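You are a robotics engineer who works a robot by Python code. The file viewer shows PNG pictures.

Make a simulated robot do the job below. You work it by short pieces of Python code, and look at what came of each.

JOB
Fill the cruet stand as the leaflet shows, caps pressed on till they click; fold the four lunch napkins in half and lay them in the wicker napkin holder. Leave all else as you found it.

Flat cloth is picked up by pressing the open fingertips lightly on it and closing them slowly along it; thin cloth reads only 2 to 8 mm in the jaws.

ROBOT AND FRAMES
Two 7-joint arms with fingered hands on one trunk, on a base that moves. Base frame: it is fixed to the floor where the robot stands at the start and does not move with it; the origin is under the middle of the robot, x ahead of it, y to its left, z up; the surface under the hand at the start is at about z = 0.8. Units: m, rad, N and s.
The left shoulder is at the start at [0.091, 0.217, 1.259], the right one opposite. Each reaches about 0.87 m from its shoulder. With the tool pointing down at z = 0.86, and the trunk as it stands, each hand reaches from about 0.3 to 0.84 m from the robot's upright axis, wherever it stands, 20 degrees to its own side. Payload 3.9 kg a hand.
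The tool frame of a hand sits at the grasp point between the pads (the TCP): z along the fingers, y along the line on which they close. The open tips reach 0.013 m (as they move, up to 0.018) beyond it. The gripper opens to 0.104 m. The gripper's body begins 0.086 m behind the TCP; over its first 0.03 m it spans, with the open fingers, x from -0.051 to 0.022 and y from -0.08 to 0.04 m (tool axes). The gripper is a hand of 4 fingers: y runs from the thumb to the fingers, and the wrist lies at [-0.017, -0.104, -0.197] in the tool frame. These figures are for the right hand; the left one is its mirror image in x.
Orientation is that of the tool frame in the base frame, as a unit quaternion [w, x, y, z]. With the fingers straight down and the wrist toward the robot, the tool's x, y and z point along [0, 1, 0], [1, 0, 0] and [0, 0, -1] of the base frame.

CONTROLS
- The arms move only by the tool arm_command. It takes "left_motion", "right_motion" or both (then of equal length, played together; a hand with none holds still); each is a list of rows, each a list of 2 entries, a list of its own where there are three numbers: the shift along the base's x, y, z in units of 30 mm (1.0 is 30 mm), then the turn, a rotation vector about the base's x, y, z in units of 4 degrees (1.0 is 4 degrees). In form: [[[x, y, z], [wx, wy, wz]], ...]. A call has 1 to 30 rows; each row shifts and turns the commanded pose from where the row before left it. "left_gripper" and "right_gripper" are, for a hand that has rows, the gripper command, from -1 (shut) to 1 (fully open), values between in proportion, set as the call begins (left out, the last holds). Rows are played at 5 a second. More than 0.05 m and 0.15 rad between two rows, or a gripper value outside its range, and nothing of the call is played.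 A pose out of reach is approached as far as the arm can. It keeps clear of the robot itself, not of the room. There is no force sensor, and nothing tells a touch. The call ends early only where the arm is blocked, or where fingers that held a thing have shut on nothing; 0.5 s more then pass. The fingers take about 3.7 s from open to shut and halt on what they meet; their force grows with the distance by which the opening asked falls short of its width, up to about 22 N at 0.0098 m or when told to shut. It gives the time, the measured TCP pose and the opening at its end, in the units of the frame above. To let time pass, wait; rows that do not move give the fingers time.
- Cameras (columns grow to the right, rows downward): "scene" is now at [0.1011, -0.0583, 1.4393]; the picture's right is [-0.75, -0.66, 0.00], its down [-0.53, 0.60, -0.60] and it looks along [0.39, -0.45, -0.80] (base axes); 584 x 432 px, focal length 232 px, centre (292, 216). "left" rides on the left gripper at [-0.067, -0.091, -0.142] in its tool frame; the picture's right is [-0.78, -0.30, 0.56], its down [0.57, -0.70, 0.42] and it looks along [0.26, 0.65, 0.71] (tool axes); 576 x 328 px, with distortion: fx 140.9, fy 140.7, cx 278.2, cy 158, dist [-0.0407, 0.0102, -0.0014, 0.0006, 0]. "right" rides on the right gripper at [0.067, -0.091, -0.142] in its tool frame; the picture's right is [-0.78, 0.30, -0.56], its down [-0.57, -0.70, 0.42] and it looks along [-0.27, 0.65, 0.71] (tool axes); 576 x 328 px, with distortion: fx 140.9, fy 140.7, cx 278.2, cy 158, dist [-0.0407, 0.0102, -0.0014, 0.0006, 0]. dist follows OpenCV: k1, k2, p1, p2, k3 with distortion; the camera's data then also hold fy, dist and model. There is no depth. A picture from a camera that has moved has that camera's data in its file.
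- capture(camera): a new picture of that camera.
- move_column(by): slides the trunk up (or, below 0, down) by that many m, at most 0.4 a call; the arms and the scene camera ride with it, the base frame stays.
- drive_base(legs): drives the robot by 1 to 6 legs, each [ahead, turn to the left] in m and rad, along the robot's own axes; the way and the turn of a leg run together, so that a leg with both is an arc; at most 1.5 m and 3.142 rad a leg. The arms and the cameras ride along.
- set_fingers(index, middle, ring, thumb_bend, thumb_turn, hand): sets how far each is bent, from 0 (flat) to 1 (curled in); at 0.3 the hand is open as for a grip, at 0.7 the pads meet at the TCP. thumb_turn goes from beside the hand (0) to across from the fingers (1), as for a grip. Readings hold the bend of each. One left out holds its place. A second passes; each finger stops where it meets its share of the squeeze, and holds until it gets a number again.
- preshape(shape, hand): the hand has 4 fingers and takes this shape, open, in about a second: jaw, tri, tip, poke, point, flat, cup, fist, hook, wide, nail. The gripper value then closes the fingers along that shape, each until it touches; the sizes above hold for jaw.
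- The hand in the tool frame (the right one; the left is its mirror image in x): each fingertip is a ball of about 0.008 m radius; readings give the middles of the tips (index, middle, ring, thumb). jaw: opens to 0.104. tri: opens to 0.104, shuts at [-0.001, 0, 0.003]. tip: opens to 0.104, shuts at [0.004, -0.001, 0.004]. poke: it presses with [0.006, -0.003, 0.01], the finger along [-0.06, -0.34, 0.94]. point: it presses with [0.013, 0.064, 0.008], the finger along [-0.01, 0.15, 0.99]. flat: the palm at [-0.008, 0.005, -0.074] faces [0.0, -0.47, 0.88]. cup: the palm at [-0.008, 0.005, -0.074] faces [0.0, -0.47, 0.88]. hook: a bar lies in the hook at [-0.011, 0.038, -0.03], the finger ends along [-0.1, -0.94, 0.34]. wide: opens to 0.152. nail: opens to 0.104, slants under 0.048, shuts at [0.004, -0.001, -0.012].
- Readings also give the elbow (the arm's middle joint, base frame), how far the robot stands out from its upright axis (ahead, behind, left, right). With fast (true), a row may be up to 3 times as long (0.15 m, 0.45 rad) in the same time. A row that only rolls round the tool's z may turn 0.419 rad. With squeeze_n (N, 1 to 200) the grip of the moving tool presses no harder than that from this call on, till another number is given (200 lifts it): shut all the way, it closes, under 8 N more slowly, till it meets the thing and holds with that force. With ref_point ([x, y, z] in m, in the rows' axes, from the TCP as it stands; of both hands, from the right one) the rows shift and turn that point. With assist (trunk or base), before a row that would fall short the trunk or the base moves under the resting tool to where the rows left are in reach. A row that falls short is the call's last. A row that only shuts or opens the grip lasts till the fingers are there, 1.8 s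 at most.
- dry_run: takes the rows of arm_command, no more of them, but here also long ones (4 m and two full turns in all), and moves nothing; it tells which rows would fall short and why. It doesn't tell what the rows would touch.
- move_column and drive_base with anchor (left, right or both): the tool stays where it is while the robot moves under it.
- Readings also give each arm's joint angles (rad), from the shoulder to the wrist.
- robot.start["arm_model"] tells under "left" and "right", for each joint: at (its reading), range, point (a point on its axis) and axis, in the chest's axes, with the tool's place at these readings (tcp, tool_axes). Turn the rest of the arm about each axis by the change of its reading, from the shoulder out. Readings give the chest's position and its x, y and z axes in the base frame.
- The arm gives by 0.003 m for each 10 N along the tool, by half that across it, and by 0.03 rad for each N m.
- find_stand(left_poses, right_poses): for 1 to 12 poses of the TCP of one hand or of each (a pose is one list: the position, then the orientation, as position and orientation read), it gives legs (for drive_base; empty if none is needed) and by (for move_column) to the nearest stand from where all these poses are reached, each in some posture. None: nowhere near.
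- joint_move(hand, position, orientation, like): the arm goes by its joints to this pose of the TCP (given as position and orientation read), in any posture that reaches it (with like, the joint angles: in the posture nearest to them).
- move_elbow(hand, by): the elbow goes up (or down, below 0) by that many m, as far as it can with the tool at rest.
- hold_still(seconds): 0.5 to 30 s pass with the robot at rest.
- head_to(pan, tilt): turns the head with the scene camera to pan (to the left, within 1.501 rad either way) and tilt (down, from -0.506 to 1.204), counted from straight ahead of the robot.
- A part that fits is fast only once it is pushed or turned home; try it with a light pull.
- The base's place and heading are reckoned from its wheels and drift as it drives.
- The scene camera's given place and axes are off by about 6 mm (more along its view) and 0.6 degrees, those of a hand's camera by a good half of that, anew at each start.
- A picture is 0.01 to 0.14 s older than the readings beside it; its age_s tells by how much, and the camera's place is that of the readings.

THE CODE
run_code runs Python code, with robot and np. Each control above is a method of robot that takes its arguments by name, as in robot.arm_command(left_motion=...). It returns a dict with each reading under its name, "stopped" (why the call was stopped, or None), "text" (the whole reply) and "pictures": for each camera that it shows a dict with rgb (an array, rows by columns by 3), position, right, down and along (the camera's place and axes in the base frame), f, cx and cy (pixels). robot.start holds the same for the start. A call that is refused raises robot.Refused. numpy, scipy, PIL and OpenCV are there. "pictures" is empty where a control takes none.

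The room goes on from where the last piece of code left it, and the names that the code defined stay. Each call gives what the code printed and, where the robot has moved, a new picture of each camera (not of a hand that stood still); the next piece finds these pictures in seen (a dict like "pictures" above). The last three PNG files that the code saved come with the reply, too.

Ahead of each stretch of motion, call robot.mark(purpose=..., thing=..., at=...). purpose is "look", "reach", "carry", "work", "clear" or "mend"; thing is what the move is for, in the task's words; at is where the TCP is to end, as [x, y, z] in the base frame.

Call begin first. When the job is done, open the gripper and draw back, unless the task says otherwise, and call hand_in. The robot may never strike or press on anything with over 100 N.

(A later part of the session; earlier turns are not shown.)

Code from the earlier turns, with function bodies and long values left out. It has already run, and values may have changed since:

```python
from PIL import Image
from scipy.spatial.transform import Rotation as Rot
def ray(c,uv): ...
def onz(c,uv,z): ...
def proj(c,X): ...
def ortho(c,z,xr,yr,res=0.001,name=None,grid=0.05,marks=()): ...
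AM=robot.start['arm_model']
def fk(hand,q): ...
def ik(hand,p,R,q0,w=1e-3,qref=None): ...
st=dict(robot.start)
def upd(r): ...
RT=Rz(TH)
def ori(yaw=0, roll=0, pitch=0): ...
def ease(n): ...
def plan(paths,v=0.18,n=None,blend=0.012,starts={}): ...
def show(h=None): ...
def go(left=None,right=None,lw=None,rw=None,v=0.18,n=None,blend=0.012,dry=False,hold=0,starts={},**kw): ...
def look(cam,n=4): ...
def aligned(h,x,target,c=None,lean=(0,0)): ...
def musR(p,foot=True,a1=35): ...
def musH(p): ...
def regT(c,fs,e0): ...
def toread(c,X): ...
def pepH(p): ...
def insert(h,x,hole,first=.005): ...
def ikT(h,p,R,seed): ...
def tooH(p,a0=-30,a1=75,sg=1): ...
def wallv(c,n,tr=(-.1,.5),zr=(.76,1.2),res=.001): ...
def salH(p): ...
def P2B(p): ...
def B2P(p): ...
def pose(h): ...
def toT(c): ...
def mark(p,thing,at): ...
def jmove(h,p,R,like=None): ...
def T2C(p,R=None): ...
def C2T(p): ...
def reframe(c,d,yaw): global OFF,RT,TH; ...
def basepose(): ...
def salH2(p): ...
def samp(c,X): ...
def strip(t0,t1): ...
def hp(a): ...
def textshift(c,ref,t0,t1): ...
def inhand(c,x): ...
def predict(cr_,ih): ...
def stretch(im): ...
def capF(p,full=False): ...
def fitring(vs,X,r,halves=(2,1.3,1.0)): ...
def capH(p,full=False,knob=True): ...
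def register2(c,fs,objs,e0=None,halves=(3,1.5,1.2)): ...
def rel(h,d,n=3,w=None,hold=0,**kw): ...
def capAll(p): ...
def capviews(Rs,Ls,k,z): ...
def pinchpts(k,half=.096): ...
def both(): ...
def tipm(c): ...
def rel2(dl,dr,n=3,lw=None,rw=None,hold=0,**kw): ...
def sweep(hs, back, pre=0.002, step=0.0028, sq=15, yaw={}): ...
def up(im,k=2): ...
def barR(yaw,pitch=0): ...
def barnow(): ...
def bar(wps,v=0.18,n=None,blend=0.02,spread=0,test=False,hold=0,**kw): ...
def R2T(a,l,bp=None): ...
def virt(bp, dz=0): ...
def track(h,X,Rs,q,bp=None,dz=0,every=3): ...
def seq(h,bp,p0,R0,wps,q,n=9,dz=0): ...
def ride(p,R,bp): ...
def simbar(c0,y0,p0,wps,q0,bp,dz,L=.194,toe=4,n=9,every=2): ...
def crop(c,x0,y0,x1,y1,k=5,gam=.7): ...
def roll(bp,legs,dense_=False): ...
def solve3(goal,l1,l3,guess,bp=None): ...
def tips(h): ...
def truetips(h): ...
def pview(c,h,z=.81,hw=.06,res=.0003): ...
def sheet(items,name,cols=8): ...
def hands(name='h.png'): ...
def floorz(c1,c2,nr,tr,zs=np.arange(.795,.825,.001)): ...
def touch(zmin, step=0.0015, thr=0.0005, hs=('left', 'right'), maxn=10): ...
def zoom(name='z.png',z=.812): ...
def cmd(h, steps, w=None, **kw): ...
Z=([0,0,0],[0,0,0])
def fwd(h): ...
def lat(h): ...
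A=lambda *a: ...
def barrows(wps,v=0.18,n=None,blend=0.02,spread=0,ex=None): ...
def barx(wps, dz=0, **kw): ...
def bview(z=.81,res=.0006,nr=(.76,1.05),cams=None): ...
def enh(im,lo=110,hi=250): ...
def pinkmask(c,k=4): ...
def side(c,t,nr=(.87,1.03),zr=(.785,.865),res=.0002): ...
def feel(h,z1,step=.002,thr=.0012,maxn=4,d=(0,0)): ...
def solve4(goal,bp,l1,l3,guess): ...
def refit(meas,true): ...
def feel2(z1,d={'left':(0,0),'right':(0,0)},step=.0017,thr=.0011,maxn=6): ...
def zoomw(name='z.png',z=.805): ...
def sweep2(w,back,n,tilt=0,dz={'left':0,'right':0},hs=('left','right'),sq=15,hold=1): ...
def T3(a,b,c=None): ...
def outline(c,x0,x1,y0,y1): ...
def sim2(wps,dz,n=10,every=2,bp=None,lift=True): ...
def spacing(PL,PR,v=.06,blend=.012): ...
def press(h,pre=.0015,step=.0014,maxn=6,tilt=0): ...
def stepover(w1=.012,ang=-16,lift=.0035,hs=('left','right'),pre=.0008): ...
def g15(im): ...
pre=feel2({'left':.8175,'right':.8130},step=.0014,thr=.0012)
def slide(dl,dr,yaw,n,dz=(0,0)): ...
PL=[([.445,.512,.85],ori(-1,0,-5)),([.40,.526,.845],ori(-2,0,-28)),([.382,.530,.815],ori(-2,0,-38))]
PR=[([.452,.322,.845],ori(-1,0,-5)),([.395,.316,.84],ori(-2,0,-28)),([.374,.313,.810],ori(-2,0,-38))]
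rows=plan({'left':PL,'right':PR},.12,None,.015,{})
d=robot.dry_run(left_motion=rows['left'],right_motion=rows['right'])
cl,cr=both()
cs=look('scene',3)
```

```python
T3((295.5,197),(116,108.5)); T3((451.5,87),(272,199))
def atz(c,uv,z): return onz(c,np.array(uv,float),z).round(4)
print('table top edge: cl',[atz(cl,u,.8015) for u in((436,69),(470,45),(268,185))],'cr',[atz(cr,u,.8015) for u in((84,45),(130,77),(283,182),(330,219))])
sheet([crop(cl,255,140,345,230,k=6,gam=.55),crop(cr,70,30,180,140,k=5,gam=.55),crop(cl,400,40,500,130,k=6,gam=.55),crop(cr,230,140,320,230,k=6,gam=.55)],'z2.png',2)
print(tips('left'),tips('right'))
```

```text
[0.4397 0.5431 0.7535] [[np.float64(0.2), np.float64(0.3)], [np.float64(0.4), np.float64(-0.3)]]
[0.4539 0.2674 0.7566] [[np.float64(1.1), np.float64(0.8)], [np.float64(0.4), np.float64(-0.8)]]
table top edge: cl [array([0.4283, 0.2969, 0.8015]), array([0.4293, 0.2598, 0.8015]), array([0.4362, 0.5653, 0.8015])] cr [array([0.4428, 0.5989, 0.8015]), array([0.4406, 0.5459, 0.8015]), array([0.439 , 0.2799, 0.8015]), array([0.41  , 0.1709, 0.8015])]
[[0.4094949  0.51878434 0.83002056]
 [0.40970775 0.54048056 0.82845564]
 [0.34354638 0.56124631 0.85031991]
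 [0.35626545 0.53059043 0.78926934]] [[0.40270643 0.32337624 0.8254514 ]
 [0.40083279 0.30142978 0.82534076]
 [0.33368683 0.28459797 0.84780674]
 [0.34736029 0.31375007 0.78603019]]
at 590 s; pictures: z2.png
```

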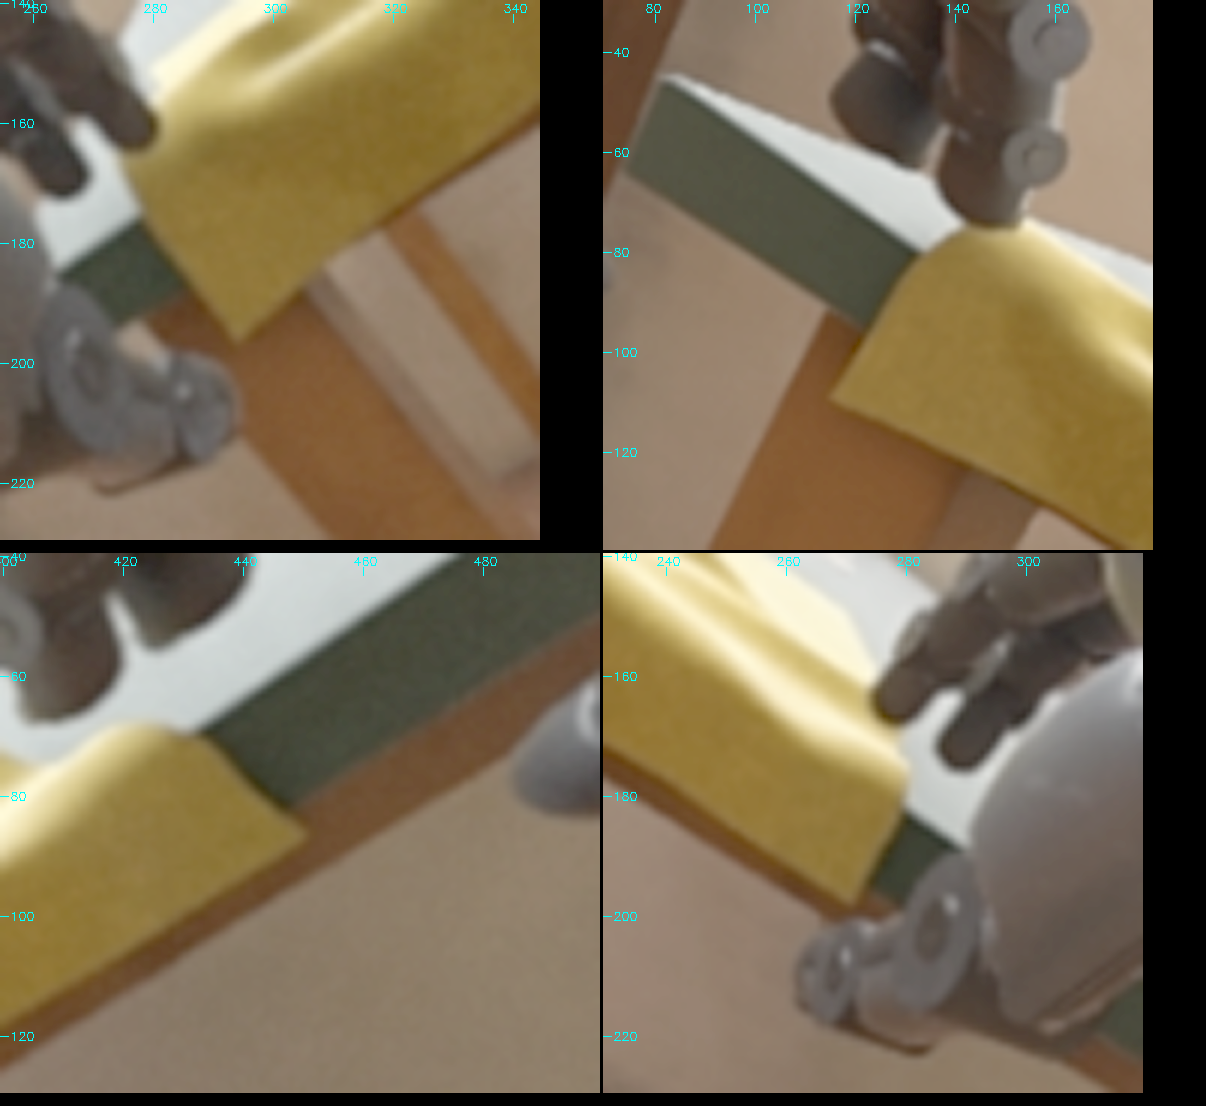

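```python
mark('mend','yellow napkin',[.49,.42,.82])
def tcpfor(tip,R,w):   # TCP so that the finger tips' middle (true place) stands at tip
    f_=R[:,1].copy(); f_[2]=0; f_/=np.linalg.norm(f_)
    return np.array(tip)-.007*f_-R@np.array([0,w/2+.0075,.004])
Rp=ori(-2,0,8)
pl=tcpfor([.507,.512,.822],Rp,.09); pr=tcpfor([.512,.326,.818],Rp,.09); print(pl,pr)
PL=[([.395,.524,.85],ori(-2,0,-25)),([.44,.514,.856],ori(-2,0,2)),(pl,Rp)]
PR=[([.39,.317,.846],ori(-2,0,-25)),([.445,.324,.852],ori(-2,0,2)),(pr,Rp)]
go(left=PL,right=PR,lw=.09,rw=.09,v=.12,blend=.015,hold=1)
print(tips('left')[[0,1,3]],tips('right')[[0,1,3]])
zl=pose('left')[0][2]-(tips('left')[:2,2].mean()-.8125); zr=pose('right')[0][2]-(tips('right')[:2,2].mean()-.8088)
pre=feel2({'left':zl,'right':zr},step=.0012,thr=.0008); print(pre); print(tips('left')[[0,1,3]],tips('right')[[0,1,3]])
slide((.042,0),(.024,0),0,7)
cl,cr=both(); cs=look('scene',3); hands('h.png')
sheet([ortho(c,.802,(.36,.72),(.24,.62),.0007,grid=.05) for c in(cs,cl,cr)],'o.png',3)
```

```text
[0.44860321 0.51403926 0.83326766] [0.45360321 0.32803926 0.82926766]
left t 592.9 pos [0.4478 0.5146 0.8325] rot [ 0.5  8.2 -1.9] w 0.0896 q [0.15, 0.18, -0.01, 1.3, -2.85, 0.96, 2.9]
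right t 592.9 pos [0.4537 0.3283 0.829 ] rot [ 0.   8.  -2.2] w 0.0896 q [0.9, 0.4, -1.7, 1.34, 0.41, -1.05, 1.89]
[[0.49921052 0.50073711 0.82111525]
 [0.50007368 0.52392537 0.82042284]
 [0.39453754 0.51677651 0.83676505]] [[0.50627766 0.33782319 0.81744035]
 [0.5047217  0.31526745 0.81820018]
 [0.39961562 0.33055537 0.83342587]]
start {'left': np.float64(0.8241), 'right': np.float64(0.8196)}
 left 0.8229 held -0.0001 right 0.8185 held -0.0001
 left 0.8223 held 0.0005 right 0.8180 held 0.0006
 left 0.8219 held 0.0013 right 0.8177 held 0.0015
{'left': np.float64(0.0013), 'right': np.float64(0.0015)}
[[0.50002216 0.500734   0.81075068]
 [0.50025857 0.52383635 0.81134694]
 [0.39528075 0.5167805  0.82592819]] [[0.50629079 0.33714835 0.80636719]
 [0.50512617 0.31437592 0.80637376]
 [0.39955938 0.32988624 0.8218855 ]]
left t 597.5 pos [0.4891 0.5135 0.8227] rot [ 0.3  7.8 -1.9] w 0.0904 q [0.32, 0.24, -0.11, 1.06, -2.78, 0.86, 2.97]
right t 597.5 pos [0.4767 0.3274 0.8179] rot [ 0.1  7.6 -2.2] w 0.0904 q [0.9, 0.35, -1.7, 1.21, 0.44, -0.98, 1.84]
at 598 s; pictures: scene, right, left, h.png, o.png
```

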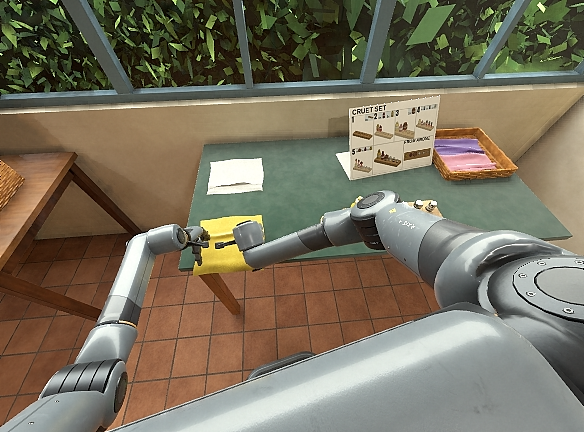

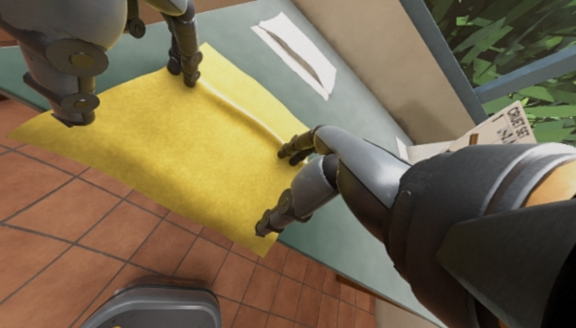

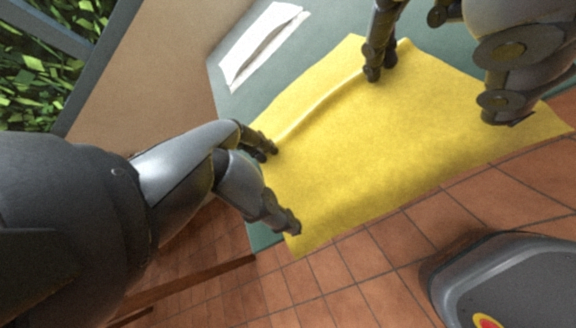

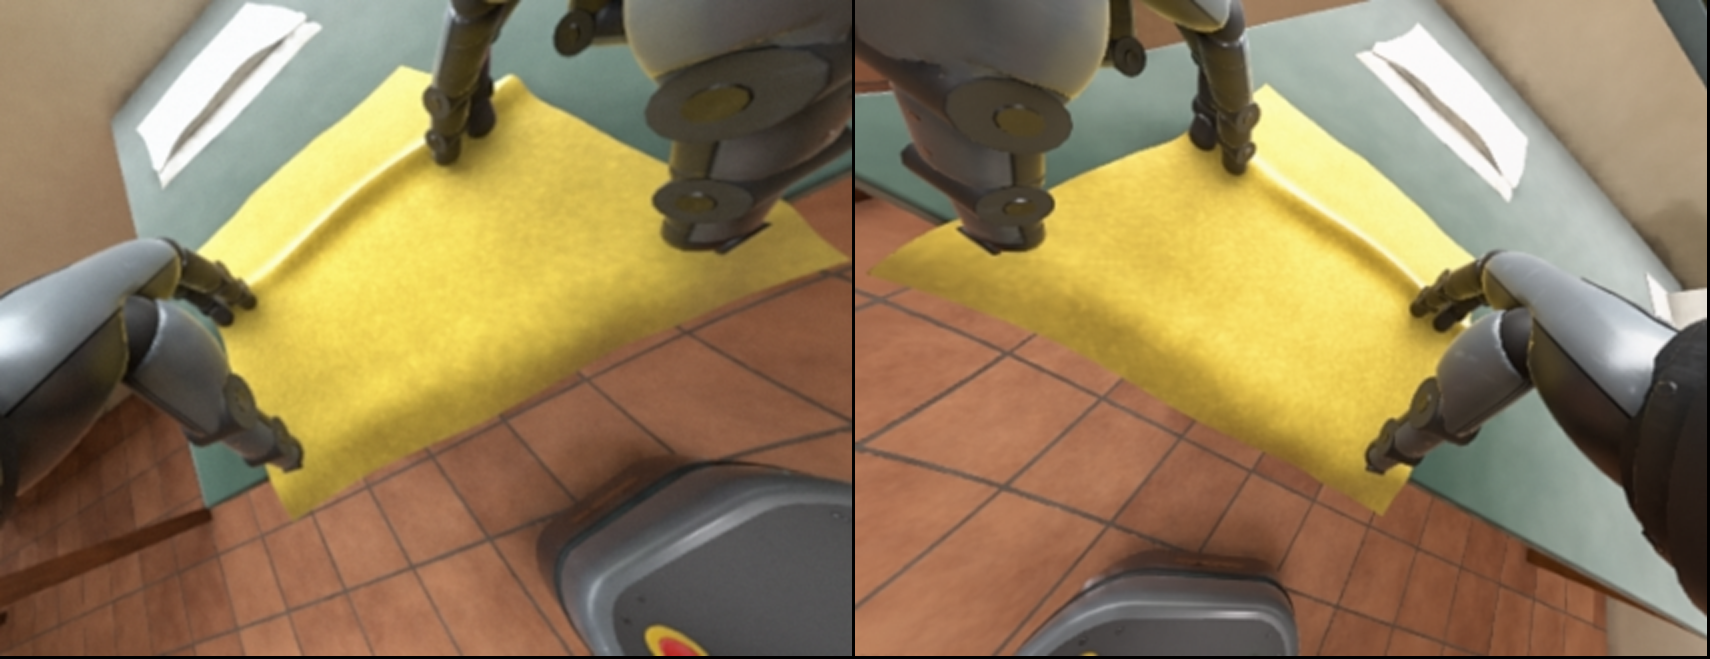

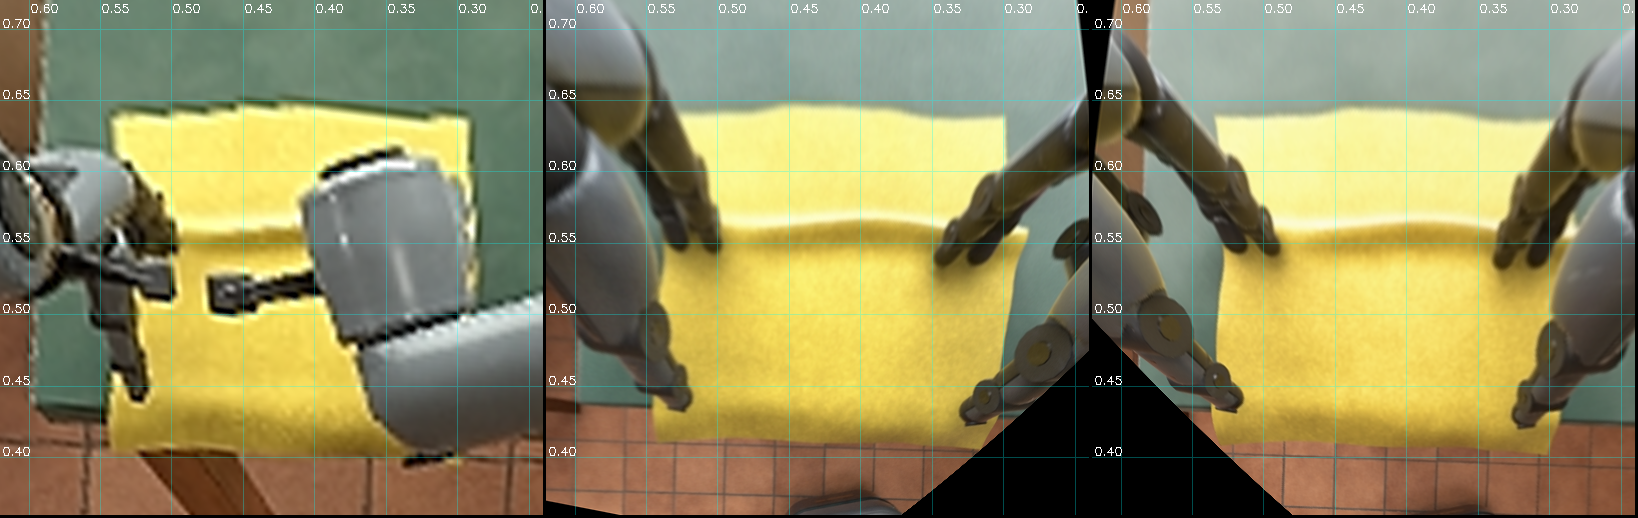

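```python
print(AM['left']['range'])
cp,cR=virt(basepose(),0)
def ikT(h,p,R,q,dz=0):
    cp,cR=virt(basepose(),dz); q=np.array(q,float)
    for w in(.02,.005,.002): q,e=ik(h,cR.T@(np.array(p)-cp),cR.T@R,q,w=w)
    return q,e
Rg=ori(-2,0,-38)
qL,e=ikT('left',[.375,.53,1.01],Rg,[.3,.75,-1.1,1.9,-1.0,-.6,1.9]); print(qL.round(2),e,(fk('left',qL)[2]@cR.T+cp)[[3,5]].round(2))
qR,e=ikT('right',[.368,.313,1.005],Rg,st['right_joint angles']); print(qR.round(2),e,(fk('right',qR)[2]@cR.T+cp)[[3,5]].round(2))
qs,e=ikT('left',pose('left')[0]+[-.02,0,.07],pose('left')[1],st['left_joint angles']); print(qs.round(2))
for u in np.linspace(0,1,9):
    o=fk('left',qs+(qL-qs)*u); p=cR@o[0]+cp; R=cR@o[1]
    print(round(u,2),p.round(3),'cam',(p+R@[-.067,-.091,-.142]).round(2),'thumb',(p+R@[0,-.055,0]).round(2),'elb',(o[2]@cR.T+cp)[3].round(2))
q=simbar([.372,.421,.808],-2,-38,[([.41,.421,.79],-2,-38),([.41,.421,.82],-2,-38),([.45,.421,.90],-2,-30),(np.r_[R2T(.58,.05),1.02],10,-15)],{'left':qL,'right':qR},basepose(),-.2,L=.217,toe=0,n=13,every=2)
```

```text
[[-1.15192, 2.96706], [-0.40143, 2.56563], [-2.56563, 2.56563], [0.03491, 2.51327], [-2.86234, 2.86234], [-2.00713, 2.00713], [-3.00197, 3.00197]]
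[ 0.04  1.26 -0.97  1.97 -1.2  -0.68  2.26] 4.1235798057572574e-13 [[-0.06  0.74  1.27]
 [ 0.17  0.55  1.1 ]]
[ 0.87  0.47 -1.9   1.87 -0.41 -1.93  2.17] 2.189782769603905e-09 [[ 0.28 -0.    1.21]
 [ 0.16  0.3   1.1 ]]
[ 0.21  0.25 -0.06  1.41 -2.82  1.1   3.  ]
0.0 [0.469 0.513 0.893] cam [0.4  0.45 1.05] thumb [0.41 0.52 0.9 ] elb [0.05 0.55 1.12]
0.12 [0.494 0.498 0.928] cam [0.38 0.45 1.06] thumb [0.44 0.51 0.92] elb [0.04 0.59 1.12]
0.25 [0.501 0.474 0.961] cam [0.36 0.44 1.07] thumb [0.45 0.49 0.95] elb [0.02 0.61 1.13]
0.38 [0.494 0.451 0.991] cam [0.33 0.44 1.07] thumb [0.45 0.47 0.97] elb [0.01 0.64 1.15]
0.5 [0.477 0.435 1.014] cam [0.31 0.43 1.08] thumb [0.44 0.46 0.98] elb [-0.01  0.67  1.17]
0.62 [0.455 0.433 1.029] cam [0.28 0.43 1.08] thumb [0.42 0.45 0.99] elb [-0.02  0.69  1.19]
0.75 [0.432 0.447 1.034] cam [0.26 0.44 1.08] thumb [0.39 0.46 1.  ] elb [-0.03  0.71  1.21]
0.88 [0.407 0.48  1.028] cam [0.23 0.45 1.07] thumb [0.37 0.49 0.99] elb [-0.05  0.73  1.24]
1.0 [0.375 0.53  1.01 ] cam [0.21 0.47 1.07] thumb [0.33 0.53 0.98] elb [-0.06  0.74  1.27]
l 0 tcp [0.376 0.529 0.808] e0.000 elb [-0.06  0.74  1.07] wr [0.17 0.55 0.9 ] q [ 0.04  1.25 -0.97  1.96 -1.2  -0.68  2.26] mg0.55
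l 2 tcp [0.414 0.529 0.797] e0.000 elb [-0.03  0.73  1.05] wr [0.21 0.55 0.89] q [ 0.13  1.16 -0.98  1.84 -1.17 -0.62  2.24] mg0.67
l 4 tcp [0.425 0.529 0.843] e0.000 elb [-0.02  0.75  1.08] wr [0.23 0.55 0.94] q [ 0.19  1.25 -0.99  1.99 -0.9  -0.63  2.05] mg0.53
l 6 tcp [0.447 0.529 0.887] e0.000 elb [-0.    0.75  1.11] wr [0.26 0.55 1.  ] q [ 0.37  1.34 -1.05  2.1  -0.54 -0.65  1.84] mg0.41
l 8 tcp [0.46  0.521 0.931] e0.000 elb [0.02 0.76 1.14] wr [0.28 0.54 1.06] q [ 0.56  1.39 -1.1   2.23 -0.14 -0.8   1.63] mg0.29
l 10 tcp [0.468 0.509 0.975] e0.000 elb [0.05 0.75 1.16] wr [0.3  0.51 1.12] q [ 0.75  1.37 -1.1   2.31  0.21 -1.01  1.49] mg0.21
l 12 tcp [0.477 0.497 1.02 ] e0.000 elb [0.09 0.74 1.17] wr [0.32 0.49 1.18] q [ 0.93  1.31 -1.05  2.31  0.52 -1.22  1.41] mg0.20
r 0 tcp [0.368 0.313 0.808] e0.000 elb [ 0.28 -0.    1.01] wr [0.16 0.3  0.9 ] q [ 0.87  0.48 -1.9   1.88 -0.41 -1.93  2.17] mg0.08
r 2 tcp [0.406 0.313 0.797] e0.000 elb [ 0.29 -0.    1.02] wr [0.2  0.3  0.89] q [ 0.9   0.5  -1.88  1.8  -0.38 -1.82  2.19] mg0.18
r 4 tcp [0.418 0.313 0.843] e0.000 elb [ 0.3  -0.02  1.04] wr [0.22 0.3  0.94] q [ 0.96  0.57 -1.8   1.95 -0.3  -1.83  2.1 ] mg0.18
r 6 tcp [0.44  0.313 0.887] e0.000 elb [ 0.31 -0.03  1.07] wr [0.25 0.3  1.  ] q [ 1.01  0.65 -1.68  2.05 -0.17 -1.79  2.01] mg0.22
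r 8 tcp [0.464 0.304 0.932] e0.000 elb [ 0.32 -0.06  1.1 ] wr [0.28 0.28 1.06] q [ 1.07  0.79 -1.55  2.16  0.   -1.67  1.89] mg0.33
r 10 tcp [0.489 0.293 0.976] e0.000 elb [ 0.31 -0.09  1.14] wr [0.32 0.26 1.12] q [ 1.13  0.93 -1.41  2.23  0.23 -1.52  1.74] mg0.29
r 12 tcp [0.514 0.283 1.02 ] e0.000 elb [ 0.31 -0.11  1.17] wr [0.37 0.24 1.18] q [ 1.2   1.03 -1.28  2.22  0.5  -1.39  1.56] mg0.30
at 598 s; pictures: none, as the robot has not moved
```

```python
mark('reach','yellow napkin',[.376,.421,.79])
Rg=ori(-2,0,-36)
pl=pose('left')[0]
go(left=[(pl+[-.004,0,.03],pose('left')[1]),(pl+[-.02,0,.075],pose('left')[1])],right=[([.47,.325,.87],ori(-2,0,4)),([.41,.313,.96],ori(-2,0,-22)),([.374,.313,.992],Rg)],lw=.05,rw=.05,v=.16,blend=.02)
def quatT(R):
    x,y,z,w=Rot.from_matrix(RT@R).as_quat(); return [float(w),float(x),float(y),float(z)]
print(quatT(pose('right')[1]),st['right_orientation'])
qL,e=ikT('left',[.381,.53,.997],Rg,qL)
r=upd(robot.joint_move(hand='left',position=P2B([.381,.53,.997]).tolist(),orientation=quatT(Rg),like=qL.tolist())); show()
r=upd(robot.move_column(by=-.2)); show(); print(tips('left')[[0,1,3]],tips('right')[[0,1,3]])
cl,cr=both(); cs=look('scene',3); hands('h.png')
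sheet([crop(cl,255,130,345,230,k=5,gam=.55),crop(cr,40,20,180,130,k=5,gam=.55),crop(cl,400,20,540,130,k=5,gam=.55),crop(cr,230,130,320,230,k=5,gam=.55)],'z2.png',2)
```

```text
left t 600.0 pos [0.4696 0.5143 0.8957] rot [ 0.4  8.1 -1.9] w 0.0496 q [0.22, 0.27, -0.08, 1.41, -2.8, 1.11, 3.02]
right t 600.0 pos [0.3747 0.3124 0.9911] rot [ -0.7 -35.6  -1.8] w 0.0504 q [0.91, 0.47, -1.93, 1.86, -0.34, -1.89, 2.22]
[0.2589785056760063, 0.8039332763069847, 0.5099576752693561, 0.16298647268412755] [0.259, 0.804, 0.51, 0.163]
left t 602.7 pos [0.381  0.5305 0.9968] rot [ -0.7 -36.3  -2.1] w 0.0496 q [0.02, 1.21, -0.94, 1.93, -1.18, -0.63, 2.23]
right t 602.7 pos [0.3749 0.3127 0.9907] rot [ -0.7 -35.5  -1.7] w 0.0504 q [0.91, 0.47, -1.93, 1.86, -0.33, -1.89, 2.22]
left t 605.7 pos [0.381  0.5299 0.7975] rot [ -0.8 -35.9  -2. ] w 0.0496 q [0.02, 1.22, -0.94, 1.94, -1.16, -0.63, 2.21]
right t 605.7 pos [0.3748 0.3134 0.7919] rot [ -0.7 -35.6  -1.8] w 0.0504 q [0.91, 0.47, -1.93, 1.86, -0.33, -1.89, 2.22]
[[0.40924873 0.519128   0.81454671]
 [0.40971726 0.53972047 0.81316818]
 [0.35544184 0.53167786 0.77482507]] [[0.40431701 0.32155742 0.80777588]
 [0.40434895 0.30114532 0.80770317]
 [0.34905717 0.31417711 0.76985001]]
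at 606 s; pictures: scene, right, left, h.png, z2.png
```

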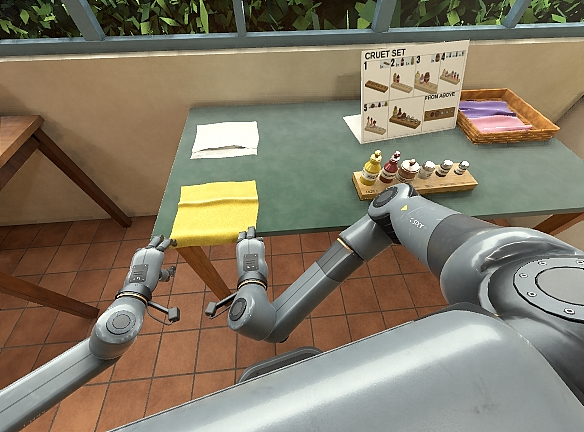

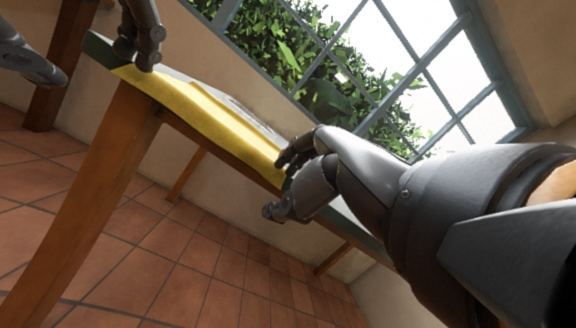

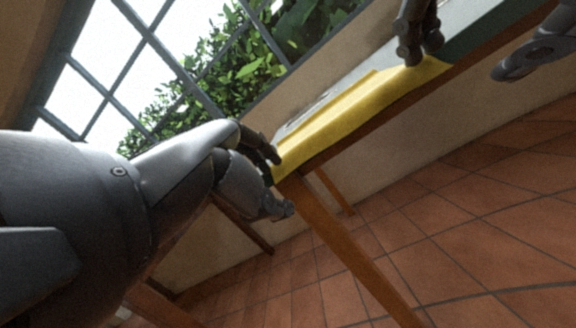

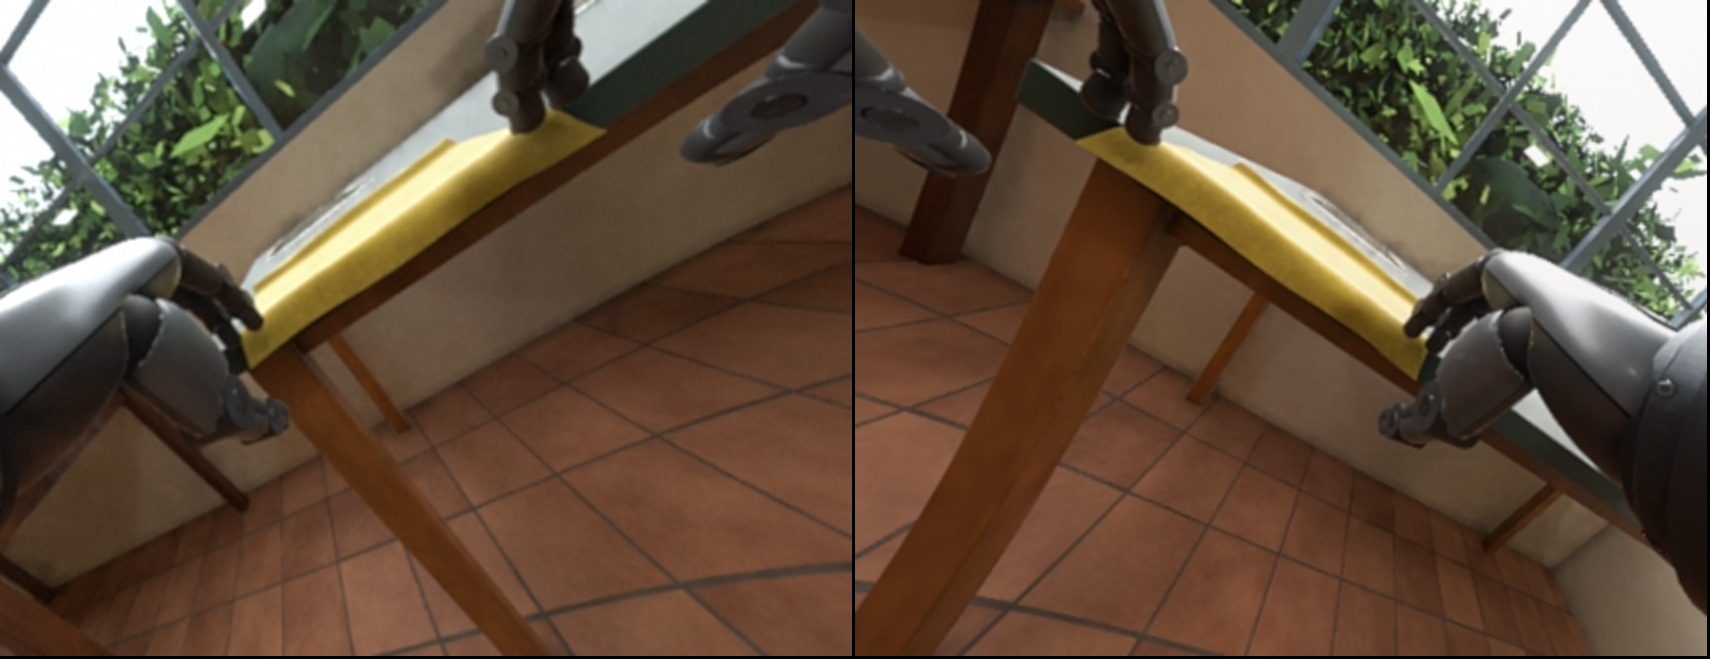

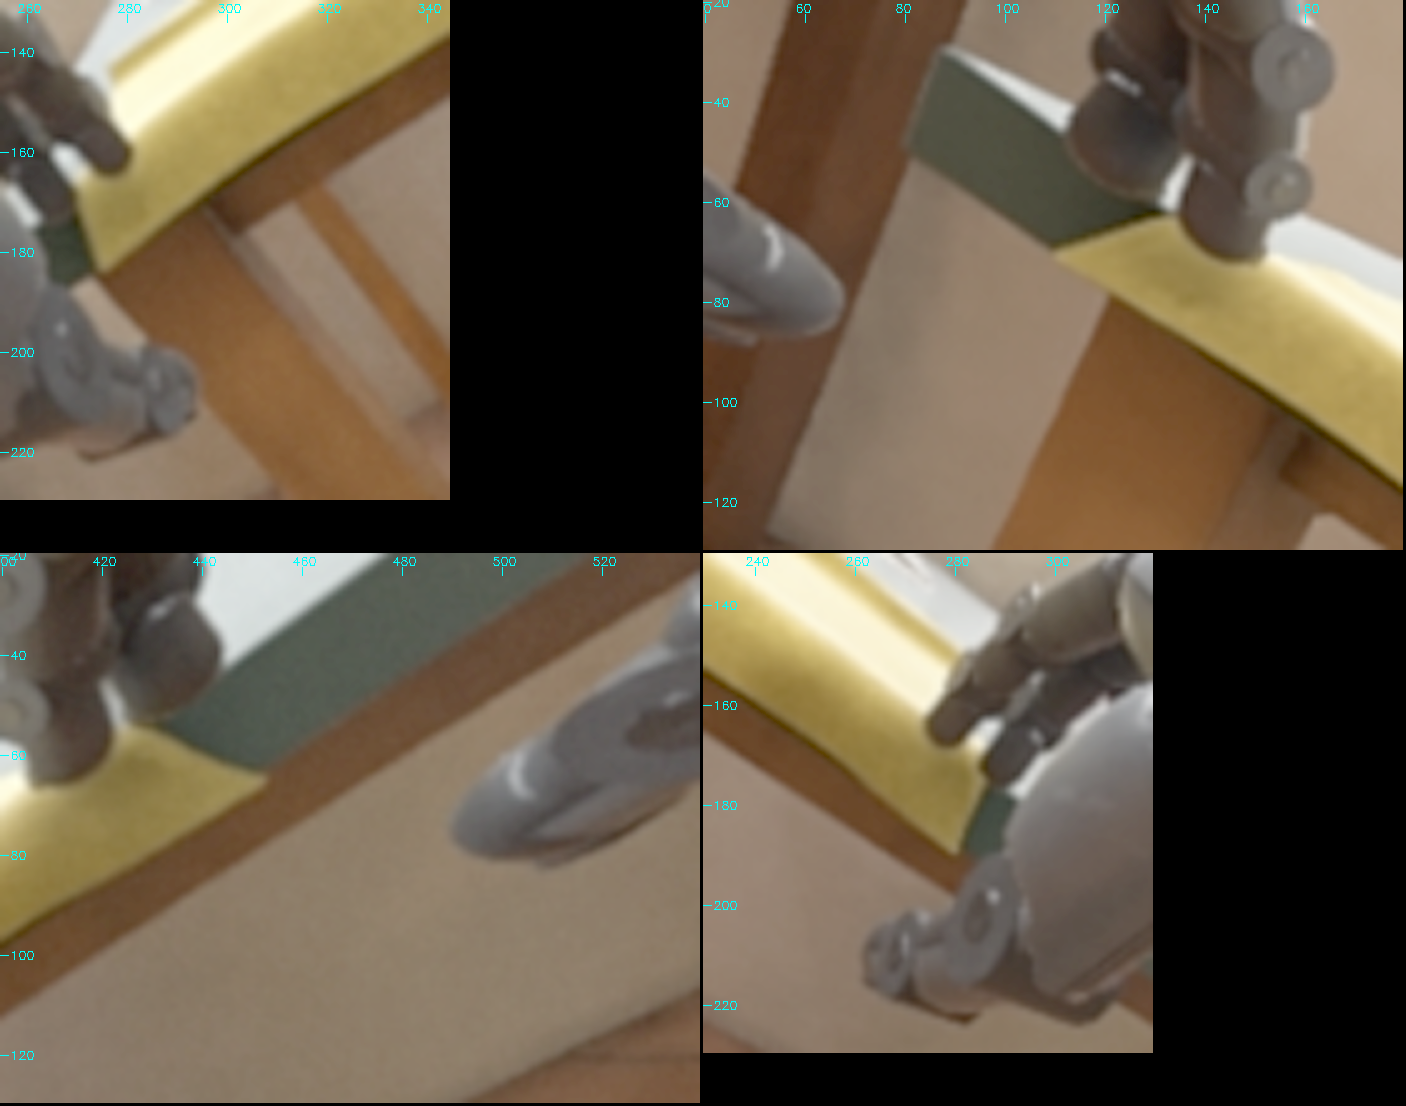

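```python
T3((274.5,184),(110,69.5)); T3((453.5,64),(281,190))
def atn(c,uv,n):
    d=ray(c,np.array(uv,float)); p=np.array(c['position']); return (p+d*(n-p[0])/d[0]).round(4)
print('left corner',atn(cl,(274.5,184),.413),'table top',atn(cl,(262,174),.437),'under',atn(cl,(268,187),.437))
print('right corner',atn(cr,(281,190),.405),'table top',atn(cr,(290,178),.428),'under',atn(cr,(286,192.5),.428))
for h,c in(('left',cl),('right',cr)):
    print(h,[proj(c,x).round(1).tolist() for x in tips(h)[[0,1,3]]],[proj(c,x+.007*pose(h)[1][:,1]).round(1).tolist() for x in tips(h)[[0,1,3]]])
# the other hand's tips as each camera sees them
print([proj(cr,x).round(1).tolist() for x in tips('left')[[0,1,3]]],[proj(cl,x).round(1).tolist() for x in tips('right')[[0,1,3]]])
for nm,a,b in(('L idx',(275.5,159),(143.5,63)),('L thumb',(287,207),(57,77)),('R idx',(414,58),(278.5,163)),('R thumb',(500,73),(268,210))): print(nm,end=' '); T3(a,b)
```

```text
[0.4187 0.5487 0.7851] [[np.float64(0.6), np.float64(0.9)], [np.float64(1.0), np.float64(-1.1)]]
[0.4279 0.2791 0.7747] [[np.float64(1.2), np.float64(1.0)], [np.float64(0.5), np.float64(-0.9)]]
left corner [0.413  0.5462 0.789 ] table top [0.437  0.5607 0.8069] under [0.437  0.5685 0.7824]
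right corner [0.405  0.2902 0.7821] table top [0.428  0.2811 0.8   ] under [0.428  0.2681 0.774 ]
left [[277.6, 161.5], [267.0, 170.5], [288.4, 211.1]] [[276.1, 157.9], [265.8, 166.8], [286.3, 205.3]]
right [[275.7, 166.9], [286.3, 174.4], [264.6, 213.0]] [[277.2, 163.4], [287.5, 170.9], [266.7, 207.5]]
[[141.8, 62.6], [121.8, 49.4], [39.8, 70.6]] [[426.1, 59.6], [446.7, 44.5], [543.8, 66.0]]
L idx [0.4134 0.5203 0.8164] [[np.float64(0.8), np.float64(1.0)], [np.float64(0.9), np.float64(-1.4)]]
L thumb [0.3692 0.5363 0.7705] [[np.float64(0.4), np.float64(0.8)], [np.float64(1.4), np.float64(-0.7)]]
R idx [0.4222 0.3162 0.8119] [[np.float64(0.6), np.float64(0.7)], [np.float64(0.4), np.float64(-0.5)]]
R thumb [0.3778 0.2991 0.761 ] [[np.float64(4.0), np.float64(1.8)], [np.float64(1.1), np.float64(-2.0)]]
at 606 s; pictures: none, as the robot has not moved
```

```python
def tcpthumb(X,R,w): return np.array(X)-R@np.array([0,-(w/2+.009)+.005,.002])
W=.062
aL=[tcpthumb(x,Rg,W) for x in([.385,.529,.7735],[.4245,.529,.7735],[.4245,.529,.800])]
aR=[tcpthumb(x,Rg,W) for x in([.378,.311,.7665],[.4155,.311,.7665],[.4155,.311,.794])]
print(np.round(aL,4),np.round(aR,4))
mark('reach','yellow napkin',(aL[2]+aR[2])/2)
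go(left=[(x,Rg) for x in aL],right=[(x,Rg) for x in aR],lw=W,rw=W,v=.055,blend=.004,hold=1)
print(tips('left')[[0,1,3]],tips('right')[[0,1,3]])
cl,cr=both(); hands('h.png')
sheet([crop(cl,245,140,345,240,k=5,gam=.55),crop(cr,20,20,180,130,k=5,gam=.55),crop(cl,400,20,560,130,k=5,gam=.55),crop(cr,220,140,320,240,k=5,gam=.55)],'z2.png',2)
```

```text
[[0.4121 0.5281 0.7957]
 [0.4516 0.5281 0.7957]
 [0.4516 0.5281 0.8222]] [[0.4051 0.3101 0.7887]
 [0.4426 0.3101 0.7887]
 [0.4426 0.3101 0.8162]]
left t 608.4 pos [0.4518 0.528  0.8218] rot [ -0.4 -36.3  -2.2] w 0.0608 q [0.2, 1.13, -0.96, 1.85, -0.95, -0.57, 2.04]
right t 608.4 pos [0.4428 0.3101 0.815 ] rot [ -0.6 -36.   -1.5] w 0.0624 q [0.99, 0.56, -1.85, 1.84, -0.28, -1.74, 2.18]
[[0.48462565 0.51632576 0.84146617]
 [0.48571194 0.53800273 0.84103189]
 [0.42085571 0.52905275 0.7951366 ]] [[0.47667472 0.3191825  0.83441843]
 [0.4768638  0.29826951 0.83490975]
 [0.41266189 0.31101549 0.7891465 ]]
at 608 s; pictures: scene, right, left, h.png, z2.png
```

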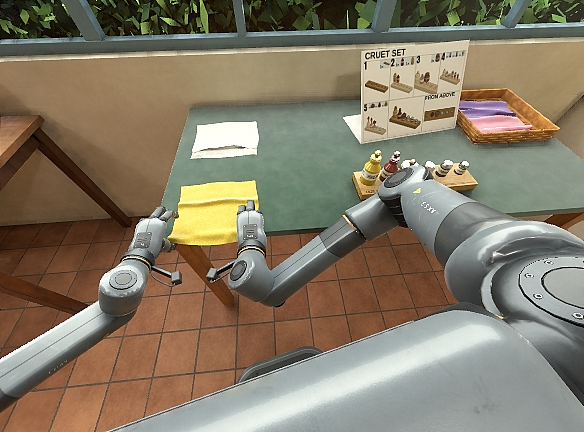

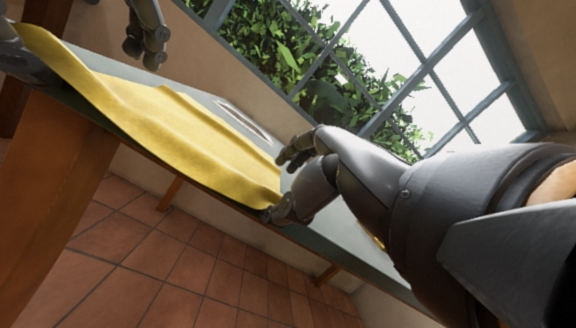

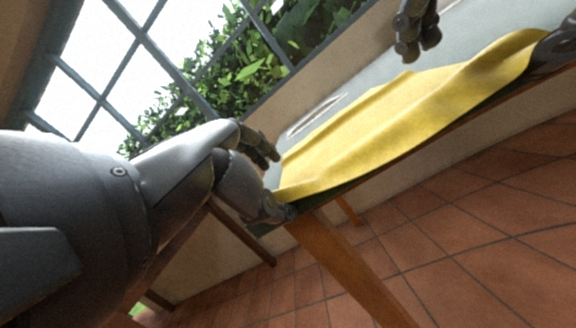

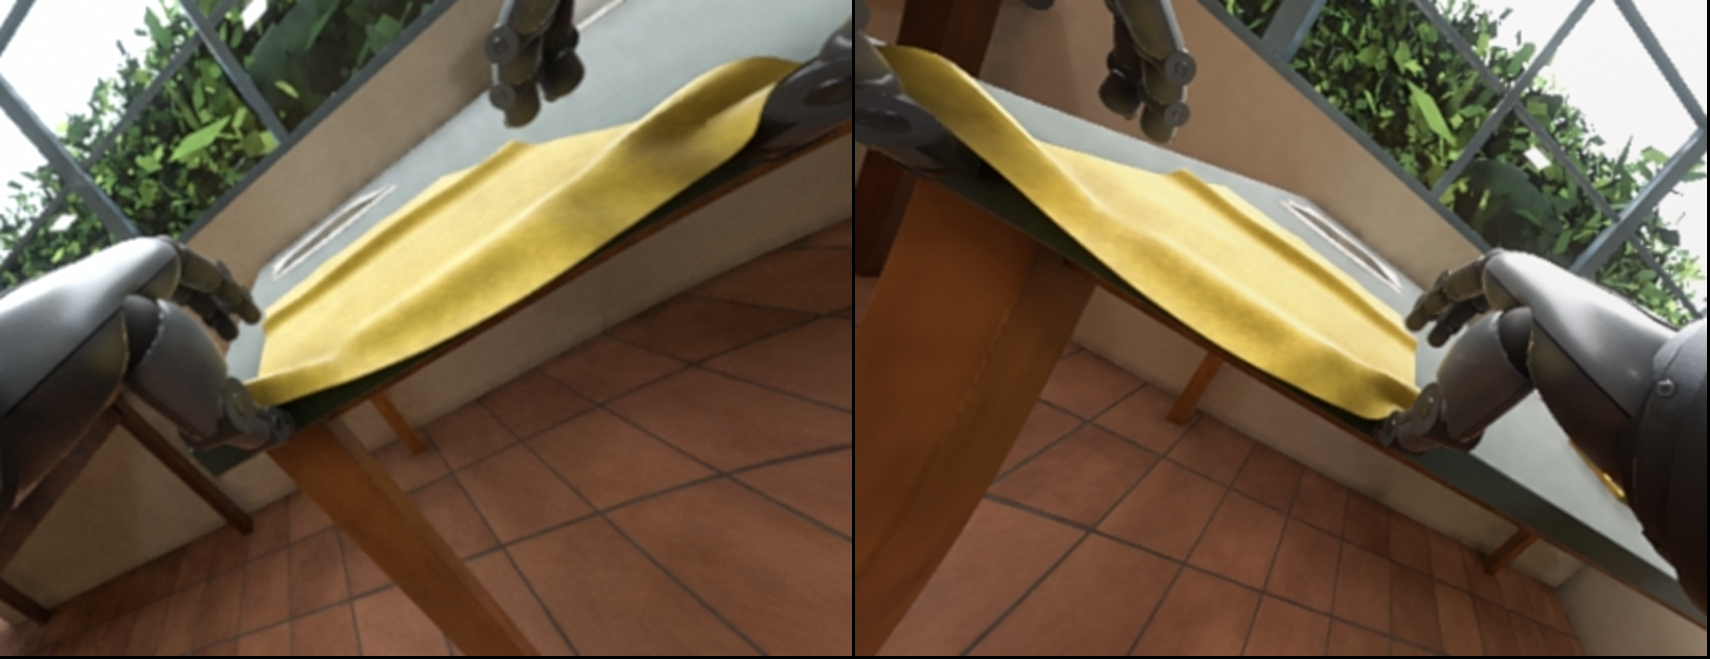

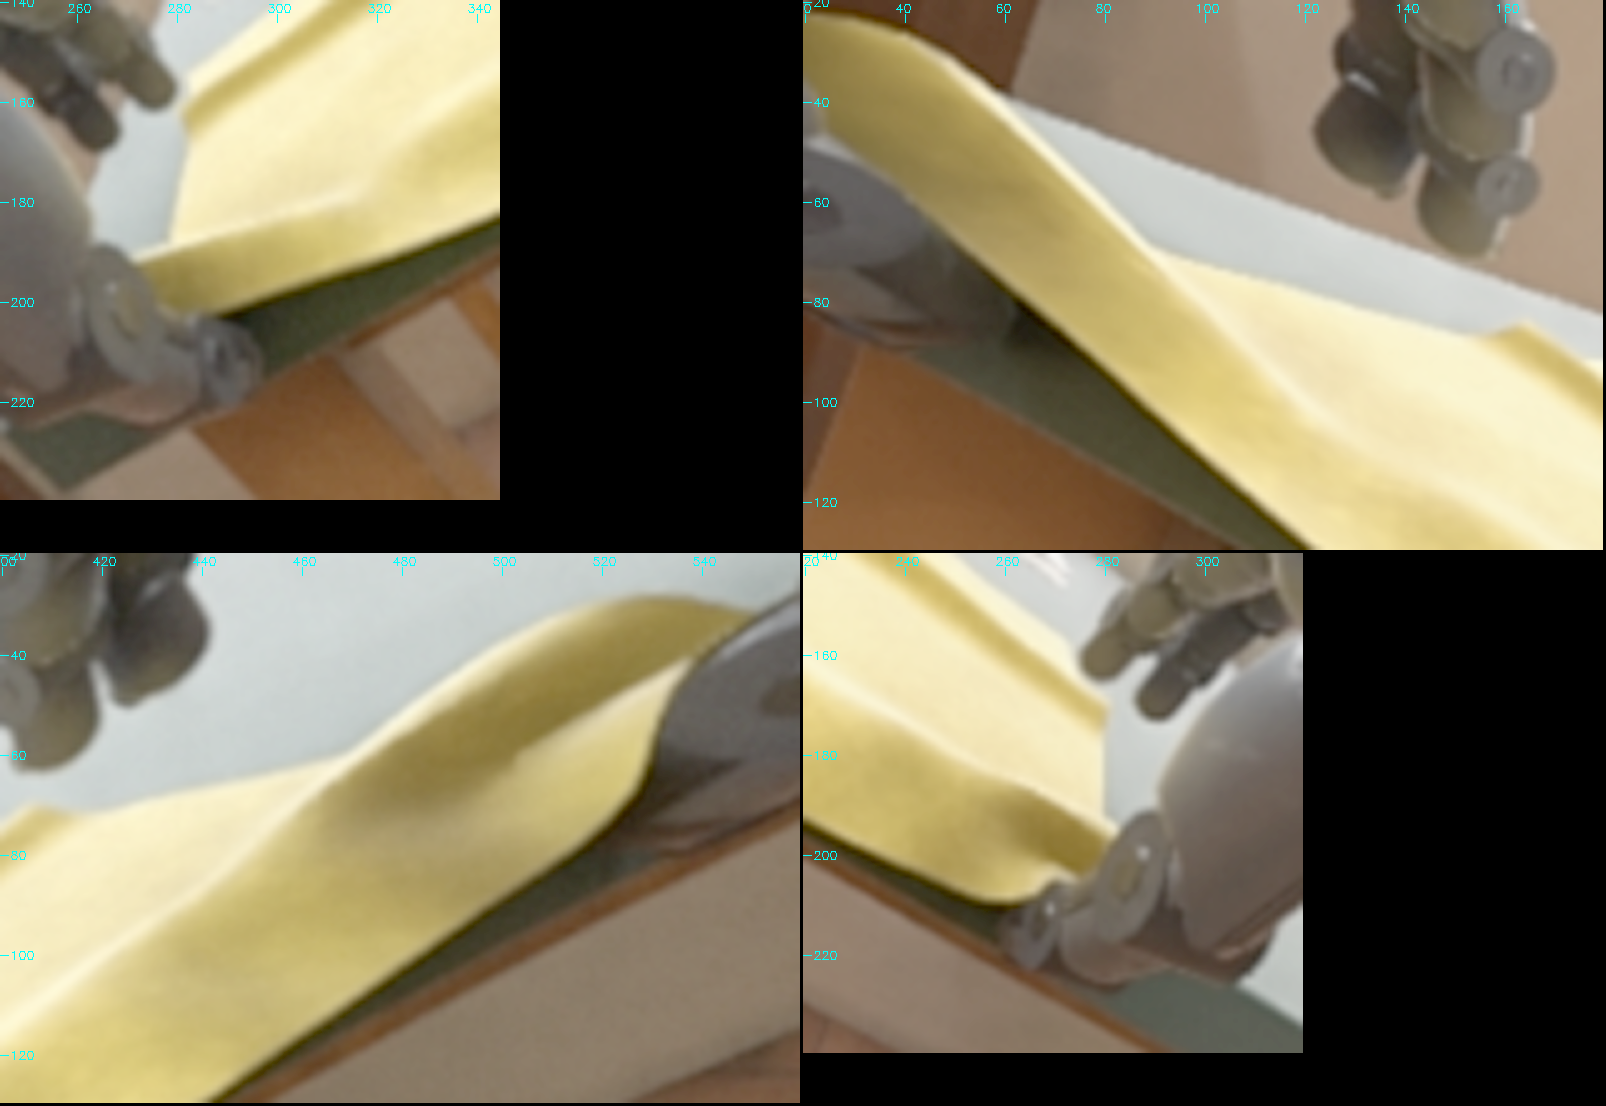

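```python
tl=np.array([.4240,.529,.8055])-Rg@np.array([0,-.002,.003]); tr=np.array([.4150,.311,.7995])-Rg@np.array([0,-.002,.003])
n=9; a={}
for h,t in(('left',tl),('right',tr)):
    d=t-pose(h)[0]; a.update(cmd(h,[(d/n,[0,0,0])]*n+[Z]*3,0))
upd(robot.arm_command(**a,squeeze_n=22)); show(); print(st['left_fingertips'],st['right_fingertips'])
cl,cr=both(); Z1=[crop(cl,380,20,540,130,k=5,gam=.6),crop(cr,30,20,190,130,k=5,gam=.6)]
mark('carry','yellow napkin',[.44,.42,.85])
rel2([.018,0,.04],[.018,0,.04],n=5,hold=1); show()
cl,cr=both(); hands('h.png')
sheet(Z1+[crop(cl,380,20,540,130,k=5,gam=.6),crop(cr,30,20,190,130,k=5,gam=.6)],'z2.png',2)
```

```text
left t 611.3 pos [0.4242 0.5282 0.8122] rot [ -0.4 -36.7  -2.1] w 0.0 q [0.12, 1.15, -0.93, 1.88, -1.05, -0.59, 2.11]
right t 611.3 pos [0.4141 0.311  0.8057] rot [ -0.6 -36.3  -1.7] w 0.0 q [0.96, 0.52, -1.89, 1.85, -0.3, -1.81, 2.2]
[[-0.0073, 0.007, 0.0053], [0.0109, 0.0075, 0.0037], [0.0298, -0.007, -0.054], [-0.0003, -0.0088, 0.0033]] [[0.0068, 0.0073, 0.0043], [-0.0105, 0.0081, 0.0035], [-0.0303, -0.0067, -0.0541], [-0.0007, -0.0056, 0.0029]]
left t 613.2 pos [0.4417 0.5293 0.849 ] rot [ -0.5 -36.3  -2.2] w 0.0 q [0.18, 1.2, -0.93, 1.96, -0.87, -0.6, 1.98]
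right t 613.2 pos [0.4326 0.3106 0.8433] rot [ -0.7 -36.1  -1.5] w 0.0 q [1.02, 0.59, -1.84, 1.94, -0.26, -1.8, 2.14]
at 613 s; pictures: scene, right, left, h.png, z2.png
```

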